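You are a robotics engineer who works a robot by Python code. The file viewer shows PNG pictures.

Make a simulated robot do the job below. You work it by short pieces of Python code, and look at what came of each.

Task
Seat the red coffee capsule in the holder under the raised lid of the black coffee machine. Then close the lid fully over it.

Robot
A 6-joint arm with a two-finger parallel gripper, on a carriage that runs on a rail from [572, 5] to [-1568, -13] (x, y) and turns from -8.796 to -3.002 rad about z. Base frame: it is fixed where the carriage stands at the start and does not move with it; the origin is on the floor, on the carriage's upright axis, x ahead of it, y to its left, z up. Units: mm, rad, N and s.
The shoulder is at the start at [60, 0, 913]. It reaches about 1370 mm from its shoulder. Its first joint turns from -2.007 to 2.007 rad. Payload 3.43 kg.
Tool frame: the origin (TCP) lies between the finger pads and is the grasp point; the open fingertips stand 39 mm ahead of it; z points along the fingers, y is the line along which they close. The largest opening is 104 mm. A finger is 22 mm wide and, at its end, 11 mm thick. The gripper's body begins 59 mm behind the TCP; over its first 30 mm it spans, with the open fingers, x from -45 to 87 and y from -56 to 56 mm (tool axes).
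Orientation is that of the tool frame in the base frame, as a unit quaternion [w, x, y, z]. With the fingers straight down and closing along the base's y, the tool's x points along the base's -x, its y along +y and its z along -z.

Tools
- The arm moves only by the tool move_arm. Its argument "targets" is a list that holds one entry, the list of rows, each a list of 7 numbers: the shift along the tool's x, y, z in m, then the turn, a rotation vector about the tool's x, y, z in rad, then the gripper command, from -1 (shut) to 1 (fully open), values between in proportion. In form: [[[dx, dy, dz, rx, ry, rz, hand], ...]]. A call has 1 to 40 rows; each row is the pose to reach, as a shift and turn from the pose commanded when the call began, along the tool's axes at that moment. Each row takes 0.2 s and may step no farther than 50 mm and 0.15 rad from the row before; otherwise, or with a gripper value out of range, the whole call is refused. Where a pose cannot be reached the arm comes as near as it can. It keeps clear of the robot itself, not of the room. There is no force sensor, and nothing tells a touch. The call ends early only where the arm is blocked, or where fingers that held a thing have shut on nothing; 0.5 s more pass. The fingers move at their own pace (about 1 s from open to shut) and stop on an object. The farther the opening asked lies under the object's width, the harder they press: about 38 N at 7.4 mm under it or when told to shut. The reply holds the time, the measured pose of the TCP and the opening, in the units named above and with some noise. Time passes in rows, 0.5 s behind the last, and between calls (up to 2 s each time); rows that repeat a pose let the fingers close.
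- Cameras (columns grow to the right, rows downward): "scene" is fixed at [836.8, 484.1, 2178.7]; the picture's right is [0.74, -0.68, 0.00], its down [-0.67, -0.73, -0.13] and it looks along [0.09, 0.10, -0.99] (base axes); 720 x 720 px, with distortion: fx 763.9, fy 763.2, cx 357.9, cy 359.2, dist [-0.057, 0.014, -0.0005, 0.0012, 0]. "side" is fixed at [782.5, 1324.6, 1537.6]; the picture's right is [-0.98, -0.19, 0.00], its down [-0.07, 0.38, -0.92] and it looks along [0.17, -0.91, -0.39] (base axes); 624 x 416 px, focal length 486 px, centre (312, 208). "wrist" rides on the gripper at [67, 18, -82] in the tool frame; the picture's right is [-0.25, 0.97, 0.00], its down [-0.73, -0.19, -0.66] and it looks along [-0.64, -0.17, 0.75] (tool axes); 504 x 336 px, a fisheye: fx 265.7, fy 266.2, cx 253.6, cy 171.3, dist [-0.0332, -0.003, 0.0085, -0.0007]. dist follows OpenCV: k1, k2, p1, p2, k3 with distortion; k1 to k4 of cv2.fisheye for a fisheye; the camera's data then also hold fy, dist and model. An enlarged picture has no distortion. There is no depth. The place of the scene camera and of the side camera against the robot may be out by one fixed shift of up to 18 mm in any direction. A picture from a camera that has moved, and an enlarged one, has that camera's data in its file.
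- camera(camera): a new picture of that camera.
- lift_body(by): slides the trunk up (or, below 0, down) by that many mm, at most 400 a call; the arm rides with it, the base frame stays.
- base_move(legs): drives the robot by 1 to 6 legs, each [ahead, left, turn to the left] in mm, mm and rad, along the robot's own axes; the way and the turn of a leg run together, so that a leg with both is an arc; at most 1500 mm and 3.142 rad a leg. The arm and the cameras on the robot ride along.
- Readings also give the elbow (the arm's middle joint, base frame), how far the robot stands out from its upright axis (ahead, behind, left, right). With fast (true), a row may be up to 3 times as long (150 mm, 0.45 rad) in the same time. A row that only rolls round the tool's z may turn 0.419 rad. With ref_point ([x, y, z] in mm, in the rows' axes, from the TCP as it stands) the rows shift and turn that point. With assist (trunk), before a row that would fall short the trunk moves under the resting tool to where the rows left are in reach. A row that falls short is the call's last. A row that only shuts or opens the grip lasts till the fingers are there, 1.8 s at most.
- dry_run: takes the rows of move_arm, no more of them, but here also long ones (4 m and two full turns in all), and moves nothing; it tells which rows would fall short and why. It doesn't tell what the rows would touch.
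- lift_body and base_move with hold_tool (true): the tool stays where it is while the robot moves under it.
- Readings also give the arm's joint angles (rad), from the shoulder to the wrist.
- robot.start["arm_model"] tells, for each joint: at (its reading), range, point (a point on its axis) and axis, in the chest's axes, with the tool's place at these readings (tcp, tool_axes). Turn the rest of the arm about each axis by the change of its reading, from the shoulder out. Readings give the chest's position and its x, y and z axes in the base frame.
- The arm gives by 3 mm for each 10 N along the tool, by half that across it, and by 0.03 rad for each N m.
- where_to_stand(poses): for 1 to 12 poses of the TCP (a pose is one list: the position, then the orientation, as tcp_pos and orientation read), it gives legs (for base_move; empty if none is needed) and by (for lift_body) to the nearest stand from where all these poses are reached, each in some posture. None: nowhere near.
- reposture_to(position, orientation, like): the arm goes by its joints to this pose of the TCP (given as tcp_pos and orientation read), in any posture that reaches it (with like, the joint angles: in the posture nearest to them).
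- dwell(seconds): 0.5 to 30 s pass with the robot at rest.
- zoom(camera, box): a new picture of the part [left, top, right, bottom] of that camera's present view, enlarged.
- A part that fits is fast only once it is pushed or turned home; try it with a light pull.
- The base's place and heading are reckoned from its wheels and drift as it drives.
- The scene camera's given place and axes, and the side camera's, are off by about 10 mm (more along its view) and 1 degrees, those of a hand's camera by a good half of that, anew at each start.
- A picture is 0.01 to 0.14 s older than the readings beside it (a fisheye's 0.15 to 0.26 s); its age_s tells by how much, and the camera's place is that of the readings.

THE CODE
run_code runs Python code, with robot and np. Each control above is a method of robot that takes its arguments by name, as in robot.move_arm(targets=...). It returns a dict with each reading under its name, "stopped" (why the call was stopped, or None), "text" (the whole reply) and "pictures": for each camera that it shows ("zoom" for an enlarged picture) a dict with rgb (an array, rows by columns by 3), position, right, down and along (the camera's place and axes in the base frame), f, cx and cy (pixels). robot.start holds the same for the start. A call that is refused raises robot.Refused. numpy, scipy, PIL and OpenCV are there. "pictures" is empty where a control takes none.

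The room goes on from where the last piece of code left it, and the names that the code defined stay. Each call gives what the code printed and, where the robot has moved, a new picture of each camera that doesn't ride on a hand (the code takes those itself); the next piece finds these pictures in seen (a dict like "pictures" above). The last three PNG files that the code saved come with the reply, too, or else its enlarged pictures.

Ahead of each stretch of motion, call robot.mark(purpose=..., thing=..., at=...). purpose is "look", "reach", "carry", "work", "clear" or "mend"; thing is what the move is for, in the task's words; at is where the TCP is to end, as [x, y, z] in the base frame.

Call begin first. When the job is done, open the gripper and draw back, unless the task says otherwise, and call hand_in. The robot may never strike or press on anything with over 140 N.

Request:
begin()

```text
The code runs in /workdir/runs/start0.
time: 0.0
tcp_pos: [579.1, 159.0, 1515.3]
orientation: [-0.001, 0.001, 1.0, 0.0]
grip_width: 104.2
joint angles: [-0.3, 0.079, 0.0, 1.304, 0.0, 1.759, 0.3]
elbow: [156.9, 31.6, 1596.6]
trunk travel left (down, up): [-528.0, 462.0]
robot x, y, heading: [-1.6, -0.6, 0.001]
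stands out: [803.0, 1799.0, 386.0, 247.0]
chest position: [0.5, 0.2, 914.2]
chest axes: [[1.0, 0.0, 0.0], [0.0, 1.0, 0.0], [0.0, 0.0, 1.0]]
at 0 s; pictures: scene, side
```

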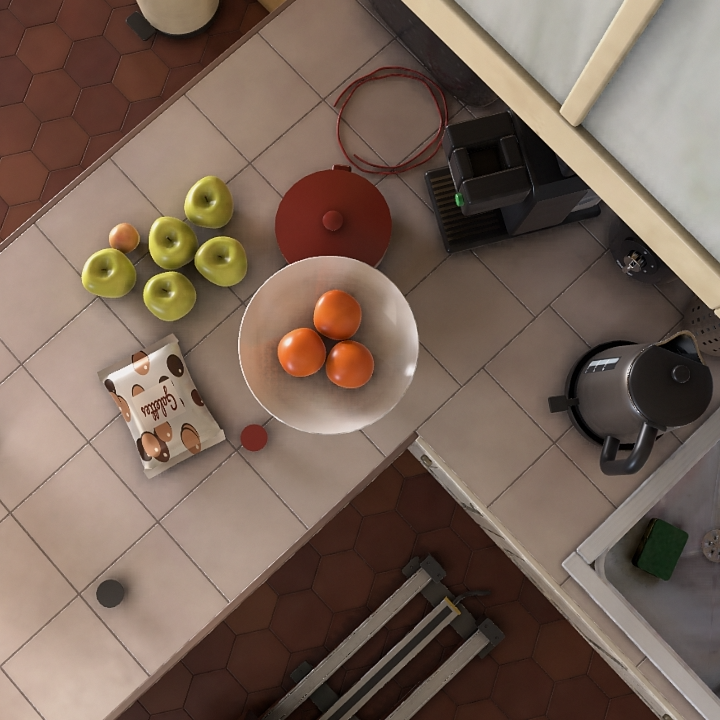

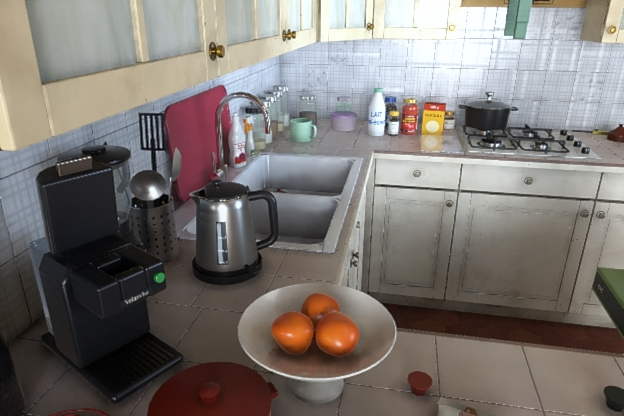

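```python
from PIL import Image
print(robot.start.keys())
print(robot.start['arm_model'])
for k,p in robot.start['pictures'].items():
    print(k,{a:b for a,b in p.items() if a!='rgb'})
z1=robot.zoom(camera='side',box=[20,130,200,410])
z2=robot.zoom(camera='scene',box=[410,90,610,290])
z3=robot.camera(camera='wrist')
for n,z in (('a',z1),('b',z2),('c',z3)):
    for k,p in z['pictures'].items():
        print(k,{a:b for a,b in p.items() if a!='rgb'},p['rgb'].shape)
        Image.fromarray(p['rgb']).save(n+'.png')
```

```text
dict_keys(['stopped', 'text', 'time', 'tcp_pos', 'orientation', 'grip_width', 'joint angles', 'elbow', 'trunk travel left (down, up)', 'robot x, y, heading', 'stands out', 'chest position', 'chest axes', 'pictures', 'arm_model'])
{'at': [-0.2995, 0.07819, 0.0, 1.30376, 0.0, 1.75964, 0.2995], 'range': [[-1.95477, 1.95477], [-0.31416, 2.70526], [0.0, 0.0], [0.03491, 2.56563], [-2.86234, 2.86234], [-2.00713, 2.00713], [-3.00197, 3.00197]], 'point': [[60.0, 0.0, -100.0], [60.0, 0.0, 0.0], [75.4, 4.8, 206.4], [155.6, 29.5, 684.3], [285.5, 69.6, 757.5], [579.0, 160.3, 816.2], [579.0, 160.3, 746.2]], 'axis': [[0.0, 0.0, -1.0], [-0.2951, 0.9555, 0.0], [0.0, 0.0, 0.0], [-0.2951, 0.9555, 0.0], [0.9385, 0.2899, 0.1878], [-0.2951, 0.9555, 0.0], [0.0001, 0.0, -1.0]], 'slides': [False, False, False, False, False, False, False], 'tcp': [579.0, 160.3, 601.7], 'tool_axes': [[-1.0, 0.0, -0.0001], [0.0, 1.0, 0.0], [0.0001, 0.0, -1.0]]}
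scene {'position': array([ 836.8,  484.1, 2178.7]), 'right': array([ 0.7372, -0.6756,  0.    ]), 'down': array([-0.6698, -0.7309, -0.1313]), 'along': array([ 0.0887,  0.0968, -0.9913]), 'f': 763.9, 'cx': 357.9, 'cy': 359.2, 'fy': 763.2, 'dist': array([-0.057 ,  0.014 , -0.0005,  0.0012,  0.    ]), 'model': 'radial', 'age_s': 0.042}
wrist {'position': array([ 511.4,  177.1, 1596.5]), 'right': array([ 0.2524,  0.9676, -0.    ]), 'down': array([ 0.7284, -0.1899,  0.6584]), 'along': array([ 0.637 , -0.1661, -0.7527]), 'f': 265.7, 'cx': 253.6, 'cy': 171.3, 'fy': 266.2, 'dist': array([-0.0332, -0.003 ,  0.0085, -0.0007]), 'model': 'fisheye', 'age_s': 0.202}
side {'position': array([ 782.5, 1324.6, 1537.6]), 'right': array([-0.9824, -0.187 ,  0.    ]), 'down': array([-0.0727,  0.3817, -0.9214]), 'along': array([ 0.1723, -0.9052, -0.3885]), 'f': 485.9, 'cx': 312.0, 'cy': 208.0, 'age_s': 0.047}
zoom {'position': array([ 782.5, 1324.6, 1537.6]), 'right': array([-0.9824, -0.187 ,  0.    ]), 'down': array([-0.0727,  0.3817, -0.9214]), 'along': array([ 0.1723, -0.9052, -0.3885]), 'f': 721.9, 'cx': 463.5, 'cy': 115.9, 'age_s': 0.047} (416, 624, 3)
zoom {'position': array([ 836.8,  484.1, 2178.7]), 'right': array([ 0.7372, -0.6756,  0.    ]), 'down': array([-0.6698, -0.7309, -0.1313]), 'along': array([ 0.0887,  0.0968, -0.9913]), 'f': 2707.1, 'cx': -184.0, 'cy': 965.6, 'age_s': 0.042} (720, 720, 3)
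wrist {'position': array([ 511.4,  177.1, 1596.5]), 'right': array([ 0.2524,  0.9676, -0.    ]), 'down': array([ 0.7284, -0.1899,  0.6584]), 'along': array([ 0.637 , -0.1661, -0.7527]), 'f': 265.7, 'cx': 253.6, 'cy': 171.3, 'fy': 266.2, 'dist': array([-0.0332, -0.003 ,  0.0085, -0.0007]), 'model': 'fisheye', 'age_s': 0.202} (336, 504, 3)
at 0 s; pictures: a.png, b.png, c.png
```

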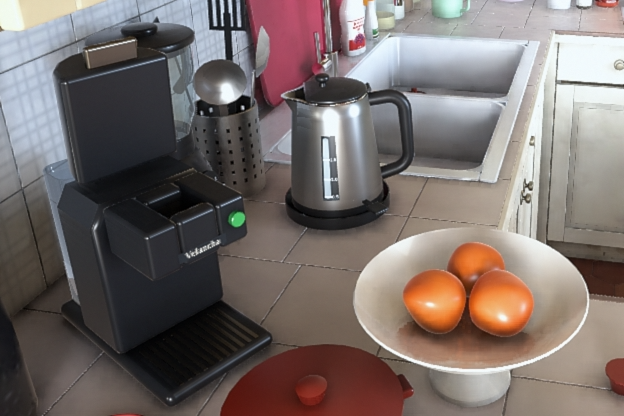

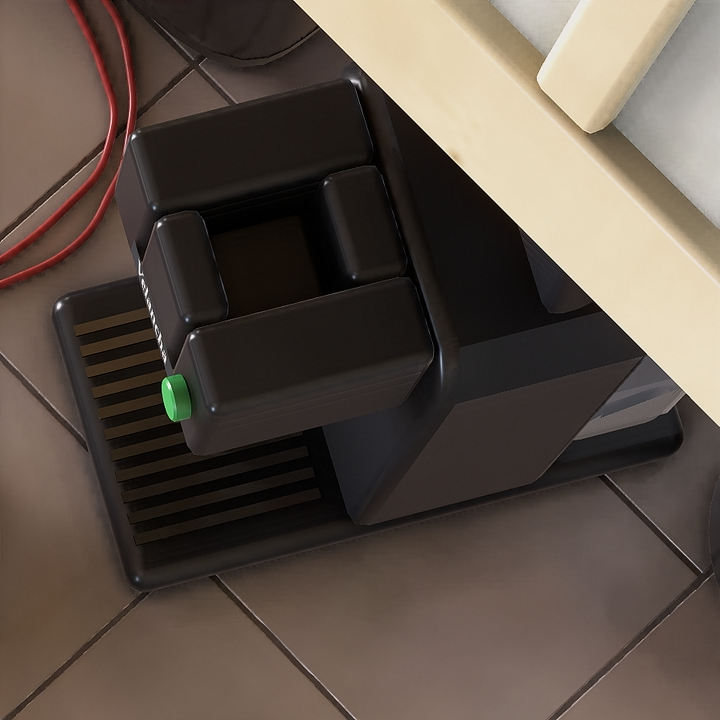

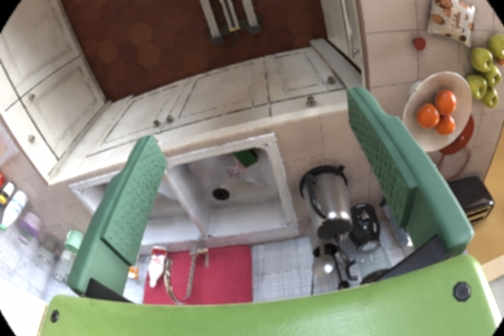

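```python
import cv2
Z={}
def zoom(name,cam,box,gain=1.0,gamma=1.0,up=1):
    p=robot.zoom(camera=cam,box=box)['pictures']['zoom']
    Z[name]=p
    im=p['rgb'].astype(float)/255
    im=np.clip(gain*im**gamma,0,1)
    im=(im*255).astype(np.uint8)
    if up!=1: im=cv2.resize(im,None,fx=up,fy=up,interpolation=cv2.INTER_CUBIC)
    Image.fromarray(im).save(name+'.png')
    print(name,p['f'],p['cx'],p['cy'],p['rgb'].shape)
    return p
zoom('cap_side','side',[370,348,474,416])
zoom('cap_scene','scene',[194,378,314,498])
zoom('head_side','side',[45,225,185,325],gamma=0.6,up=2)
```

```text
cap_side 2915.4 -348.0 -832.0 (416, 624, 3)
cap_scene 4548.9 981.6 -112.0 (720, 720, 3)
head_side 2021.3 1131.5 -70.7 (416, 624, 3)
at 0 s; pictures: cap_side.png, cap_scene.png, head_side.png
```

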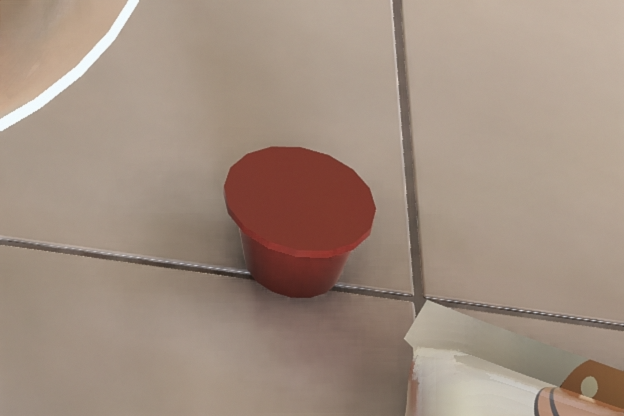

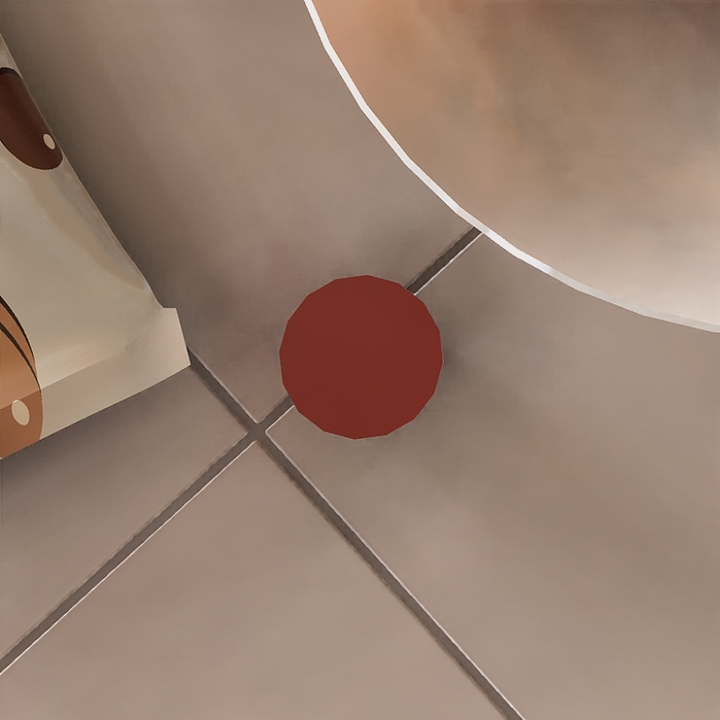

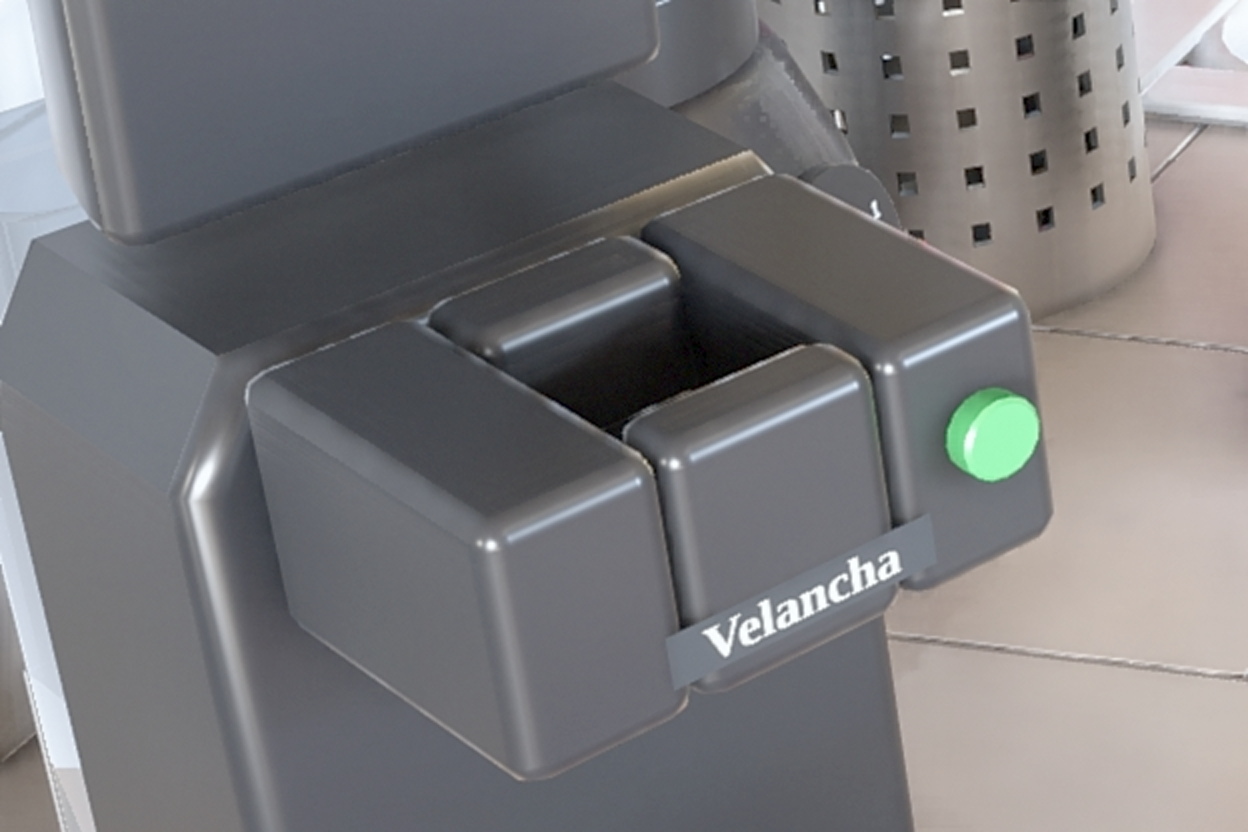

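```python
zoom('head_scene','scene',[430,100,550,220],gamma=0.5)
zoom('lid_side','side',[10,135,205,265],gamma=0.6,up=2)
zoom('base_side','side',[20,286,215,416],gamma=0.6,up=2)
```

```text
head_scene 4502.7 -423.7 1542.5 (720, 720, 3)
lid_side 1554.9 966.4 233.6 (416, 624, 3)
base_side 1554.9 934.4 -249.6 (416, 624, 3)
at 0 s; pictures: head_scene.png, lid_side.png, base_side.png
```

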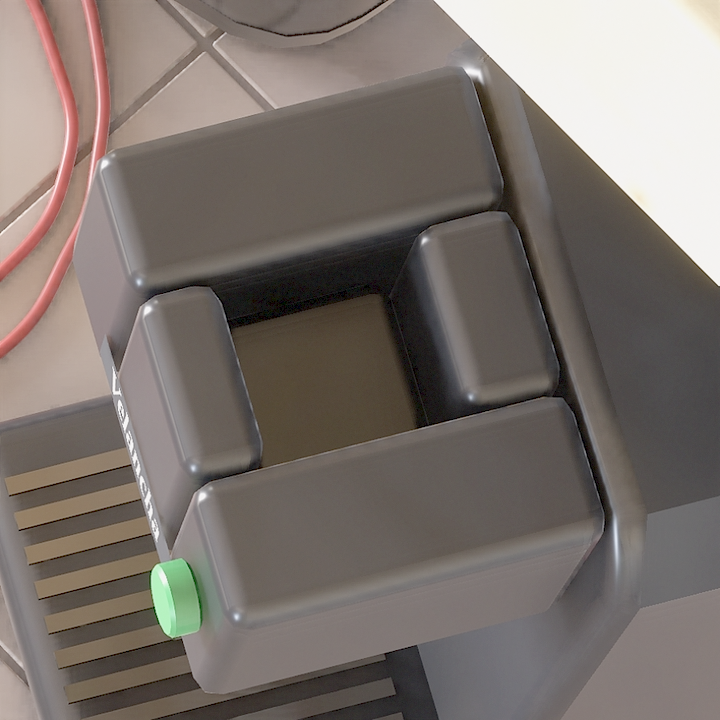

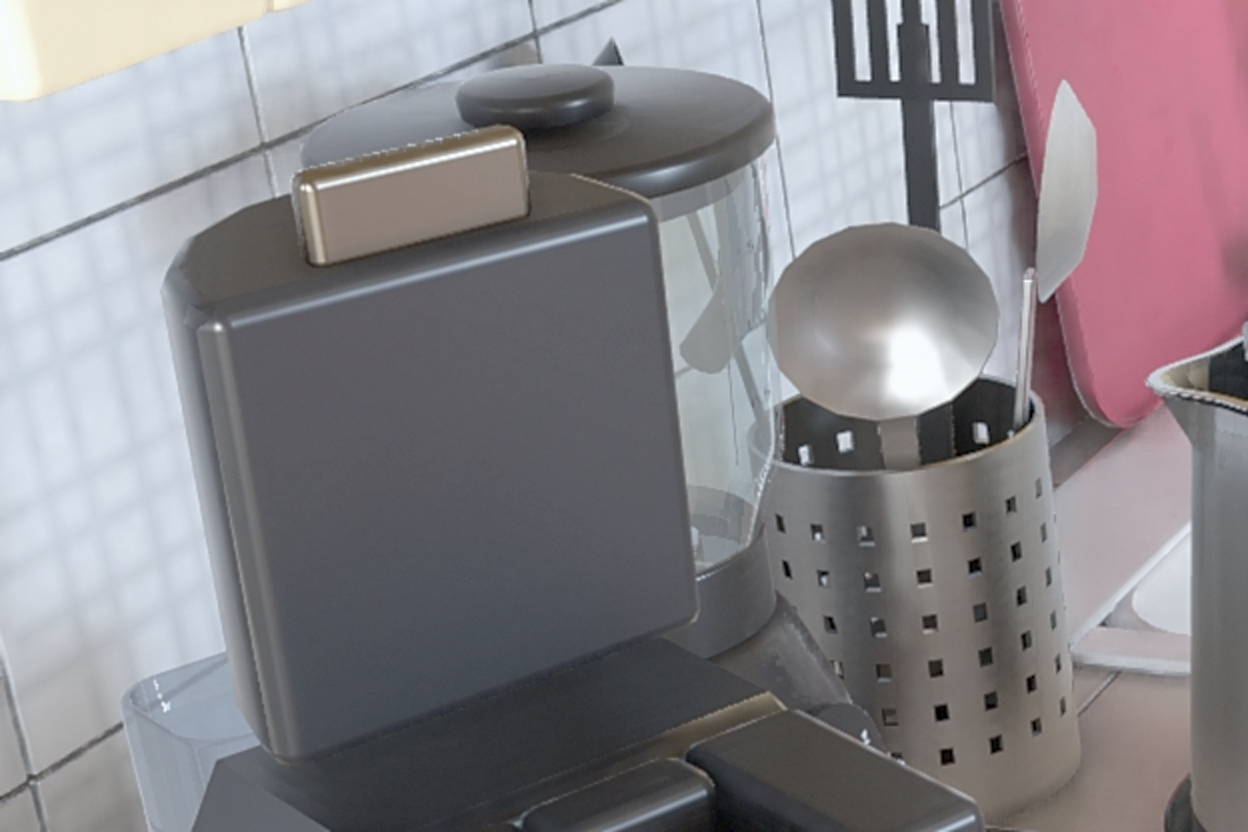

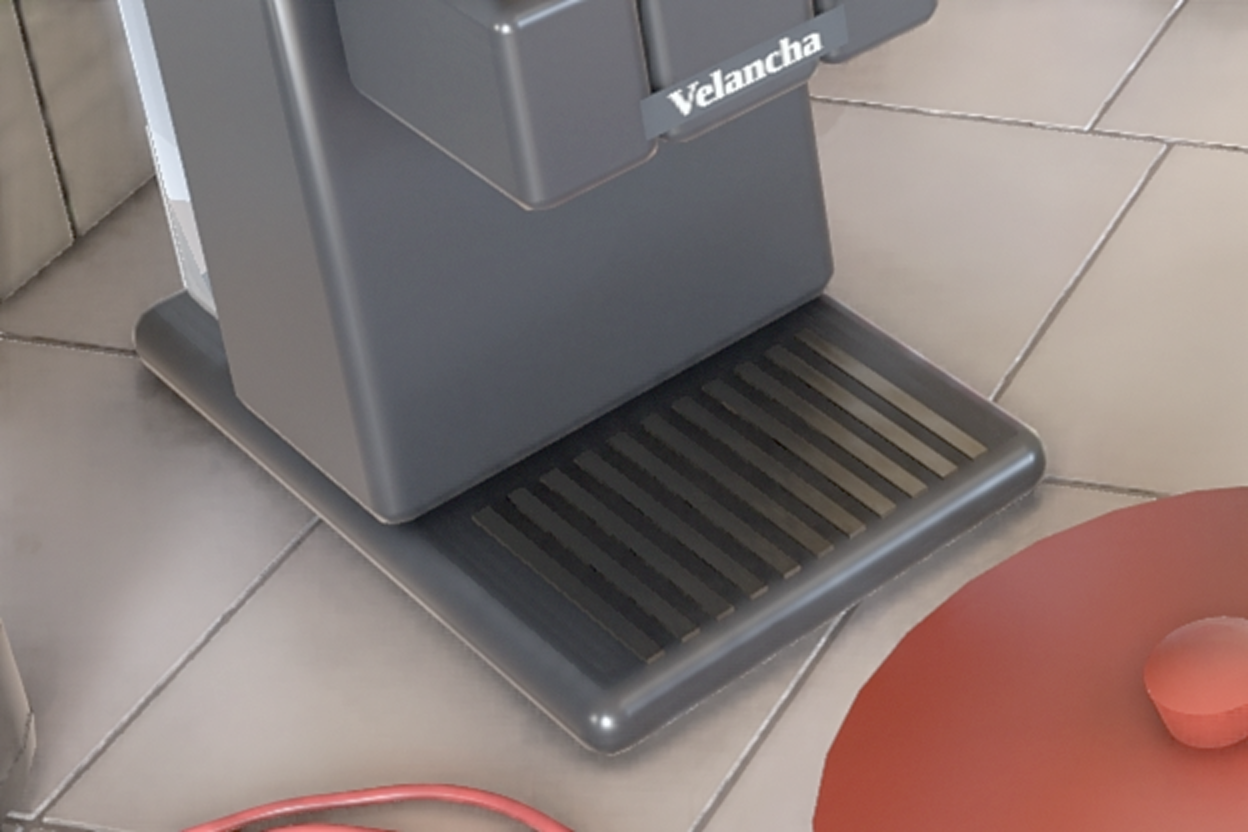

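```python
np.set_printoptions(precision=3,suppress=True,linewidth=150)
from scipy.spatial.transform import Rotation as Rot, Slerp
def ray(p,uv):
    u,v=uv
    f=p['f'];fy=p.get('fy',f)
    K=np.array([[f,0,p['cx']],[0,fy,p['cy']],[0,0,1.]])
    pt=np.array([[[u,v]]],float)
    m=p.get('model')
    if m=='fisheye': x,y=cv2.fisheye.undistortPoints(pt,K,np.array(p['dist'],float).reshape(4,1))[0,0]
    elif m=='radial': x,y=cv2.undistortPoints(pt,K,np.array(p['dist'],float))[0,0]
    else: x,y=(u-p['cx'])/f,(v-p['cy'])/fy
    d=x*np.array(p['right'])+y*np.array(p['down'])+np.array(p['along'])
    return np.array(p['position'],float),d/np.linalg.norm(d)
def proj(p,P):
    P=np.atleast_2d(np.array(P,float))-p['position']
    X=np.stack([P@p['right'],P@p['down'],P@p['along']],1)
    f=p['f'];fy=p.get('fy',f)
    K=np.array([[f,0,p['cx']],[0,fy,p['cy']],[0,0,1.]])
    m=p.get('model')
    if m=='fisheye':
        r=np.hypot(X[:,0],X[:,1]);th=np.arctan2(r,X[:,2]);k=p['dist']
        td=th*(1+k[0]*th**2+k[1]*th**4+k[2]*th**6+k[3]*th**8)
        return np.stack([f*td*X[:,0]/r+p['cx'],fy*td*X[:,1]/r+p['cy']],1)
    d=np.array(p['dist'],float) if m=='radial' else np.zeros(5)
    return cv2.projectPoints(X,np.zeros(3),np.zeros(3),K,d)[0][:,0]
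def tri(*obs):
    A=np.zeros((3,3));b=np.zeros(3);rs=[ray(p,uv) for p,uv in obs]
    for o,d in rs:
        M=np.eye(3)-np.outer(d,d);A+=M;b+=M@o
    X=np.linalg.solve(A,b)
    return X,[round(float(np.linalg.norm(np.cross(X-o,d))),1) for o,d in rs]
def atz(p,uv,z):
    o,d=ray(p,uv);return o+d*(z-o[2])/d[2]
S0=robot.start['pictures']
h=lambda u,v:((u+.5)/2-.5,(v+.5)/2-.5)
print('cap top',tri((Z['cap_side'],(300,199)),(Z['cap_scene'],(361,357))))
print('tile x',tri((Z['cap_side'],(418,299)),(Z['cap_scene'],(258,433))))
print('button',tri((Z['head_side'],h(1001,438)),(Z['head_scene'],(164,601))))
print('front block corner R',tri((Z['head_side'],h(850,362)),(Z['head_scene'],(192,468))))
print('front block corner L',tri((Z['head_side'],h(672,458)),(Z['head_scene'],(153,303))))
print('head corner FL',tri((Z['head_side'],h(488,540)),(Z['head_scene'],(109,162))))
print('head corner FR',tri((Z['head_side'],h(1012,298)),(Z['head_scene'],(236,616))))
print('head corner BR',tri((Z['head_side'],h(782,180)),(Z['head_scene'],(596,525))))
print('head corner BL',tri((Z['head_side'],h(258,387)),(Z['head_scene'],(462,76))))
print('pot knob',tri((S0['side'],(209,389)),(S0['scene'],(332,220))))
print('kettle knob',tri((S0['side'],(217,183)),(S0['scene'],(682,373))))
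print('cap wrist', tri((S0['wrist'],(419.5,43)),(Z['cap_scene'],(361,357))), tri((S0['wrist'],(419.5,43)),(Z['cap_side'],(300,199))))
print('dark cap',tri((S0['side'],(617,392)),(S0['scene'],(109,594))))
```

```text
cap top (array([728.18 , 626.308, 922.618]), [7.4, 7.4])
tile x (array([691.481, 632.952, 897.162]), [6.8, 6.8])
button (array([1187.901,  660.206, 1102.872]), [11.6, 11.6])
front block corner R (array([1208.737,  675.848, 1127.483]), [10.5, 10.5])
front block corner L (array([1229.527,  712.1  , 1124.931]), [12.6, 12.6])
head corner FL (array([1247.184,  745.627, 1124.838]), [12.0, 12.0])
head corner FR (array([1191.013,  642.04 , 1125.701]), [11.0, 11.0])
head corner BR (array([1269.958,  598.794, 1124.74 ]), [12.6, 12.6])
head corner BL (array([1326.308,  702.676, 1125.191]), [12.1, 12.1])
pot knob (array([1053.988,  790.581,  997.586]), [10.0, 10.0])
kettle knob (array([1235.175,  265.125, 1133.513]), [13.3, 13.3])
cap wrist (array([736.27 , 626.806, 899.219]), [3.2, 3.2]) (array([726.409, 614.943, 915.615]), [6.8, 6.8])
dark cap (array([393.425, 596.425, 925.677]), [2.2, 2.2])
at 0 s; pictures: none, as the robot has not moved
```

```python
def plane(p,a,b):
    o,d1=ray(p,a);_,d2=ray(p,b);n=np.cross(d1,d2);n/=np.linalg.norm(n);return n,n@o
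n1,c1=plane(S0['scene'],(402,0),(719,313))
n2,c2=plane(S0['side'],(14,150),(281,55))
for y in (300,600,800):
    print('cab edge',np.linalg.solve(np.array([n1,n2,[0,1,0]]),[c1,c2,y]))
zoom('cab_side','side',[0,0,330,220],up=2)
zoom('all_scene','scene',[360,0,720,360],gamma=0.7)
p=robot.camera(camera='side')['pictures']['side']
Image.fromarray(cv2.resize(p['rgb'],None,fx=2,fy=2,interpolation=cv2.INTER_CUBIC)).save('side2.png')
```

```text
cab edge [1232.003  300.    1372.862]
cab edge [1227.465  600.    1377.154]
cab edge [1224.44   800.    1380.015]
cab_side 918.8 590.0 393.3 (416, 624, 3)
all_scene 1493.4 -3.4 718.1 (720, 720, 3)
at 0 s; pictures: cab_side.png, all_scene.png, side2.png
```

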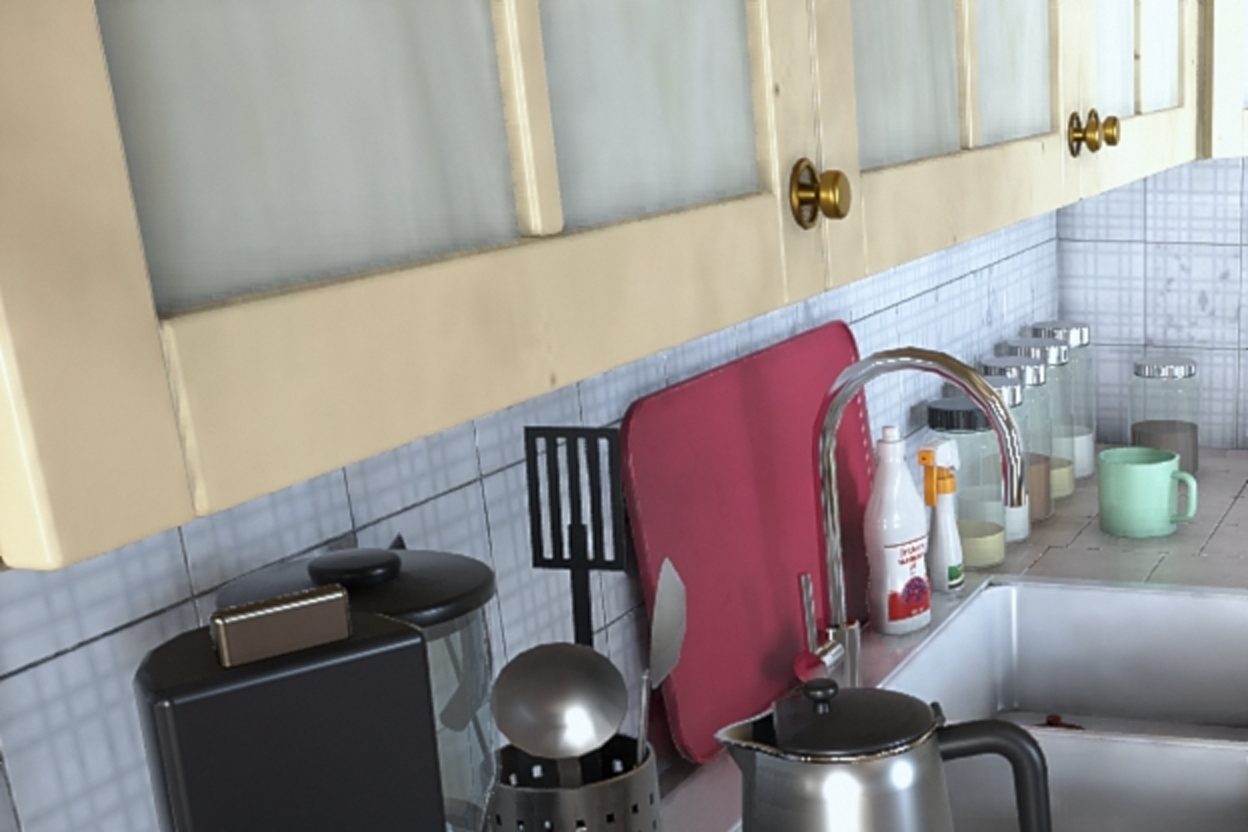

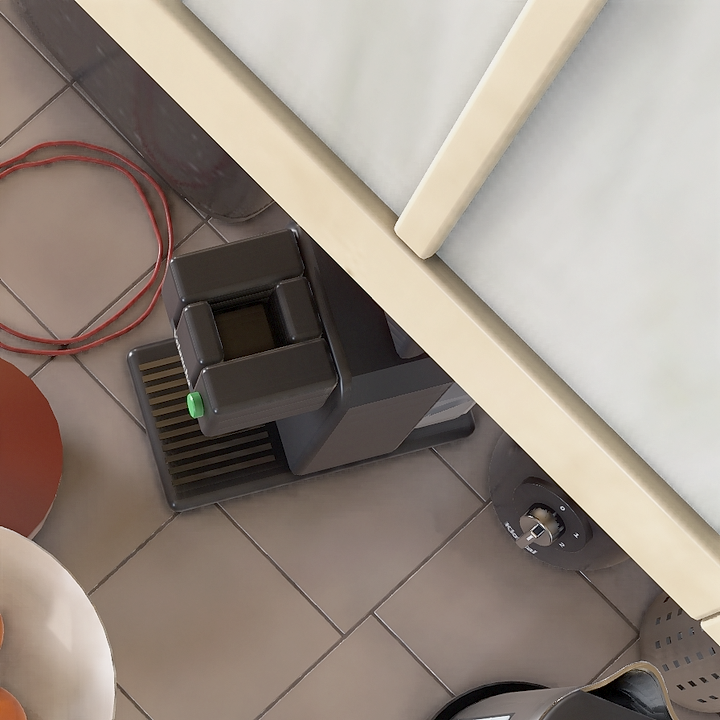

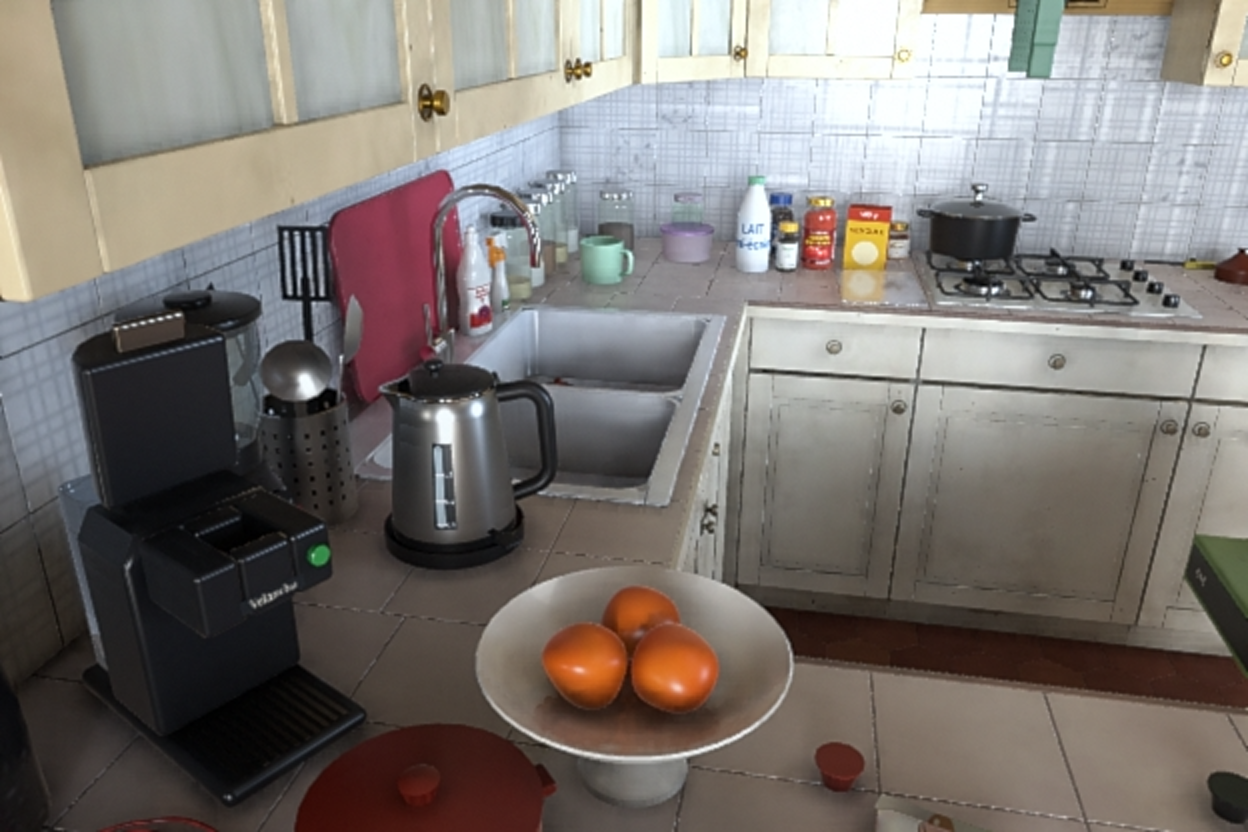

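```python
p=zoom('w0_cap','wrist',[360,0,504,96],up=2); print({a:b for a,b in p.items() if a!='rgb'})
p=zoom('w0_ket','wrist',[280,150,430,290],up=2,gamma=0.7); print({a:b for a,b in p.items() if a!='rgb'})
p=robot.camera(camera='scene')['pictures']['scene']
Image.fromarray(cv2.resize(p['rgb'],None,fx=2,fy=2,interpolation=cv2.INTER_CUBIC)).save('scene2.png')
```

```text
w0_cap 274.9 -85.8 589.3 (504, 504, 3)
{'position': array([ 511.4,  177.1, 1596.5]), 'right': array([ 0.252,  0.968, -0.   ]), 'down': array([ 0.728, -0.19 ,  0.658]), 'along': array([ 0.637, -0.166, -0.753]), 'f': 274.9, 'cx': -85.8, 'cy': 589.3, 'age_s': 0.202}
w0_ket 642.7 -64.6 91.9 (504, 504, 3)
{'position': array([ 511.4,  177.1, 1596.5]), 'right': array([ 0.252,  0.968, -0.   ]), 'down': array([ 0.728, -0.19 ,  0.658]), 'along': array([ 0.637, -0.166, -0.753]), 'f': 642.7, 'cx': -64.6, 'cy': 91.9, 'age_s': 0.202}
at 0 s; pictures: w0_cap.png, w0_ket.png, scene2.png
```

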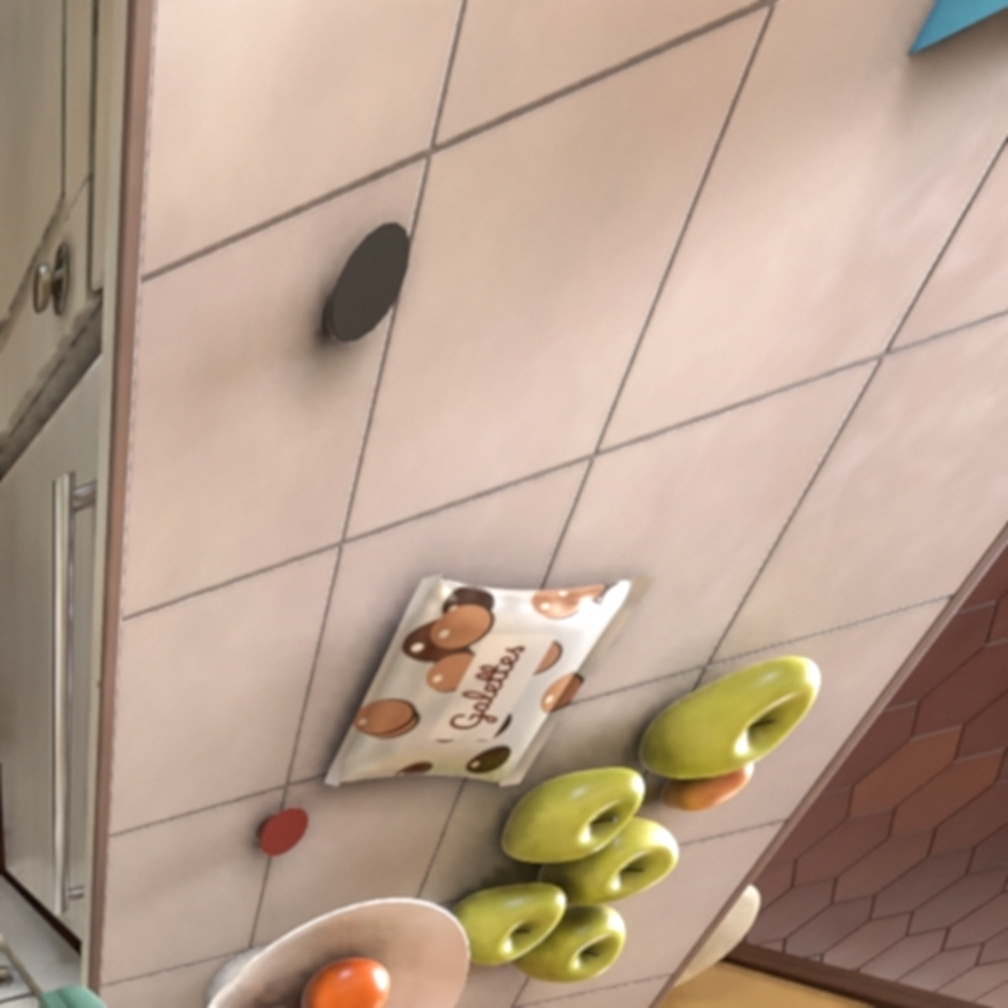

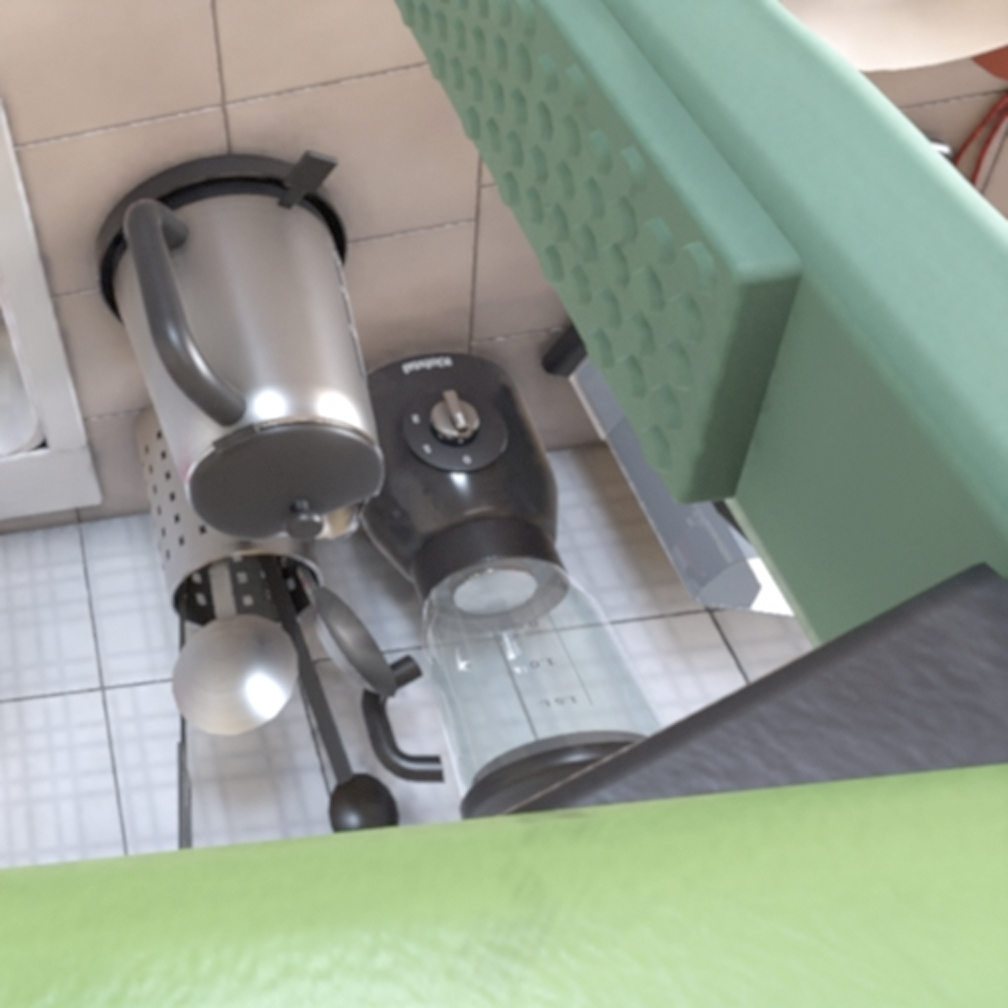

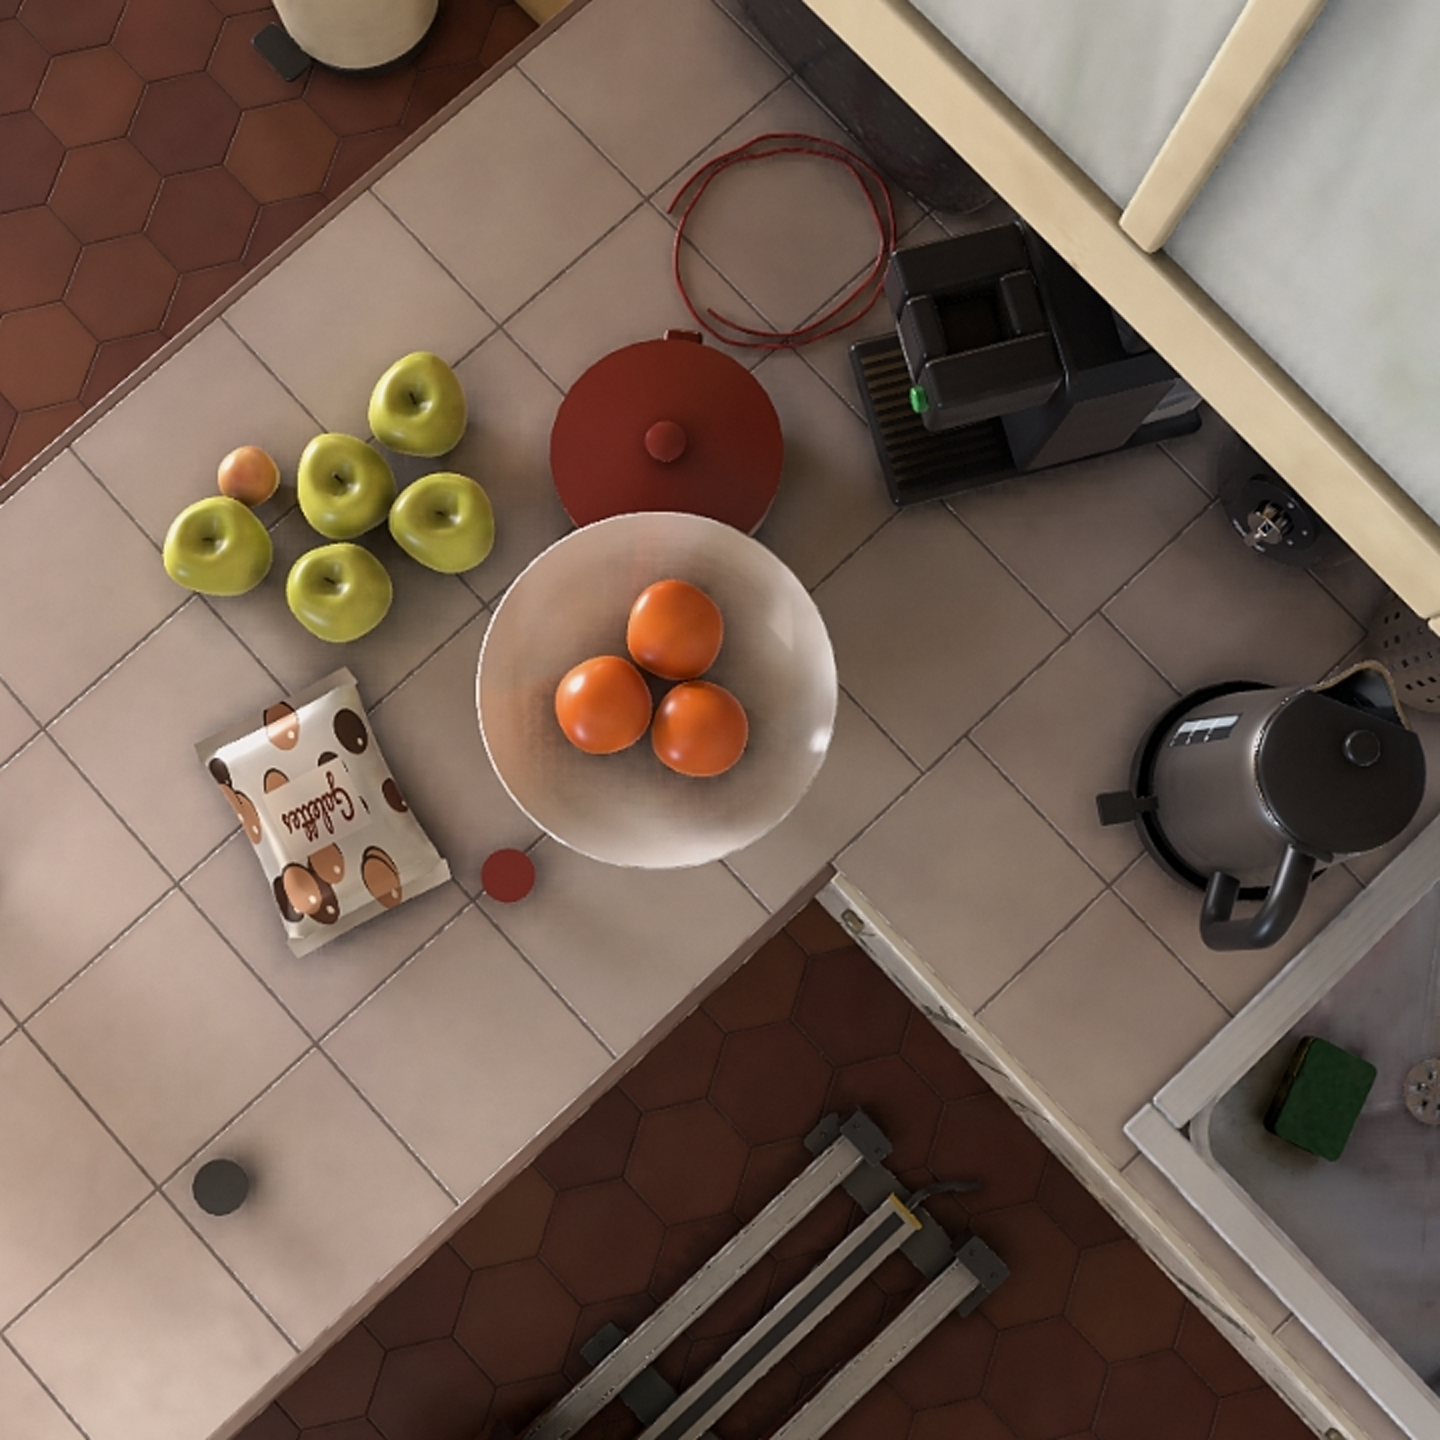

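```python
zoom('f_side','side',[468,0,570,68],up=2)
zoom('w0_f','wrist',[60,60,480,330],up=2)
zoom('mid_side','side',[140,180,400,353],up=2,gamma=0.7)
```

```text
f_side 2972.6 -954.4 1272.5 (416, 624, 3)
w0_f 191.5 215.2 213.2 (504, 504, 3)
mid_side 1166.2 412.8 67.6 (416, 624, 3)
at 0 s; pictures: f_side.png, w0_f.png, mid_side.png
```

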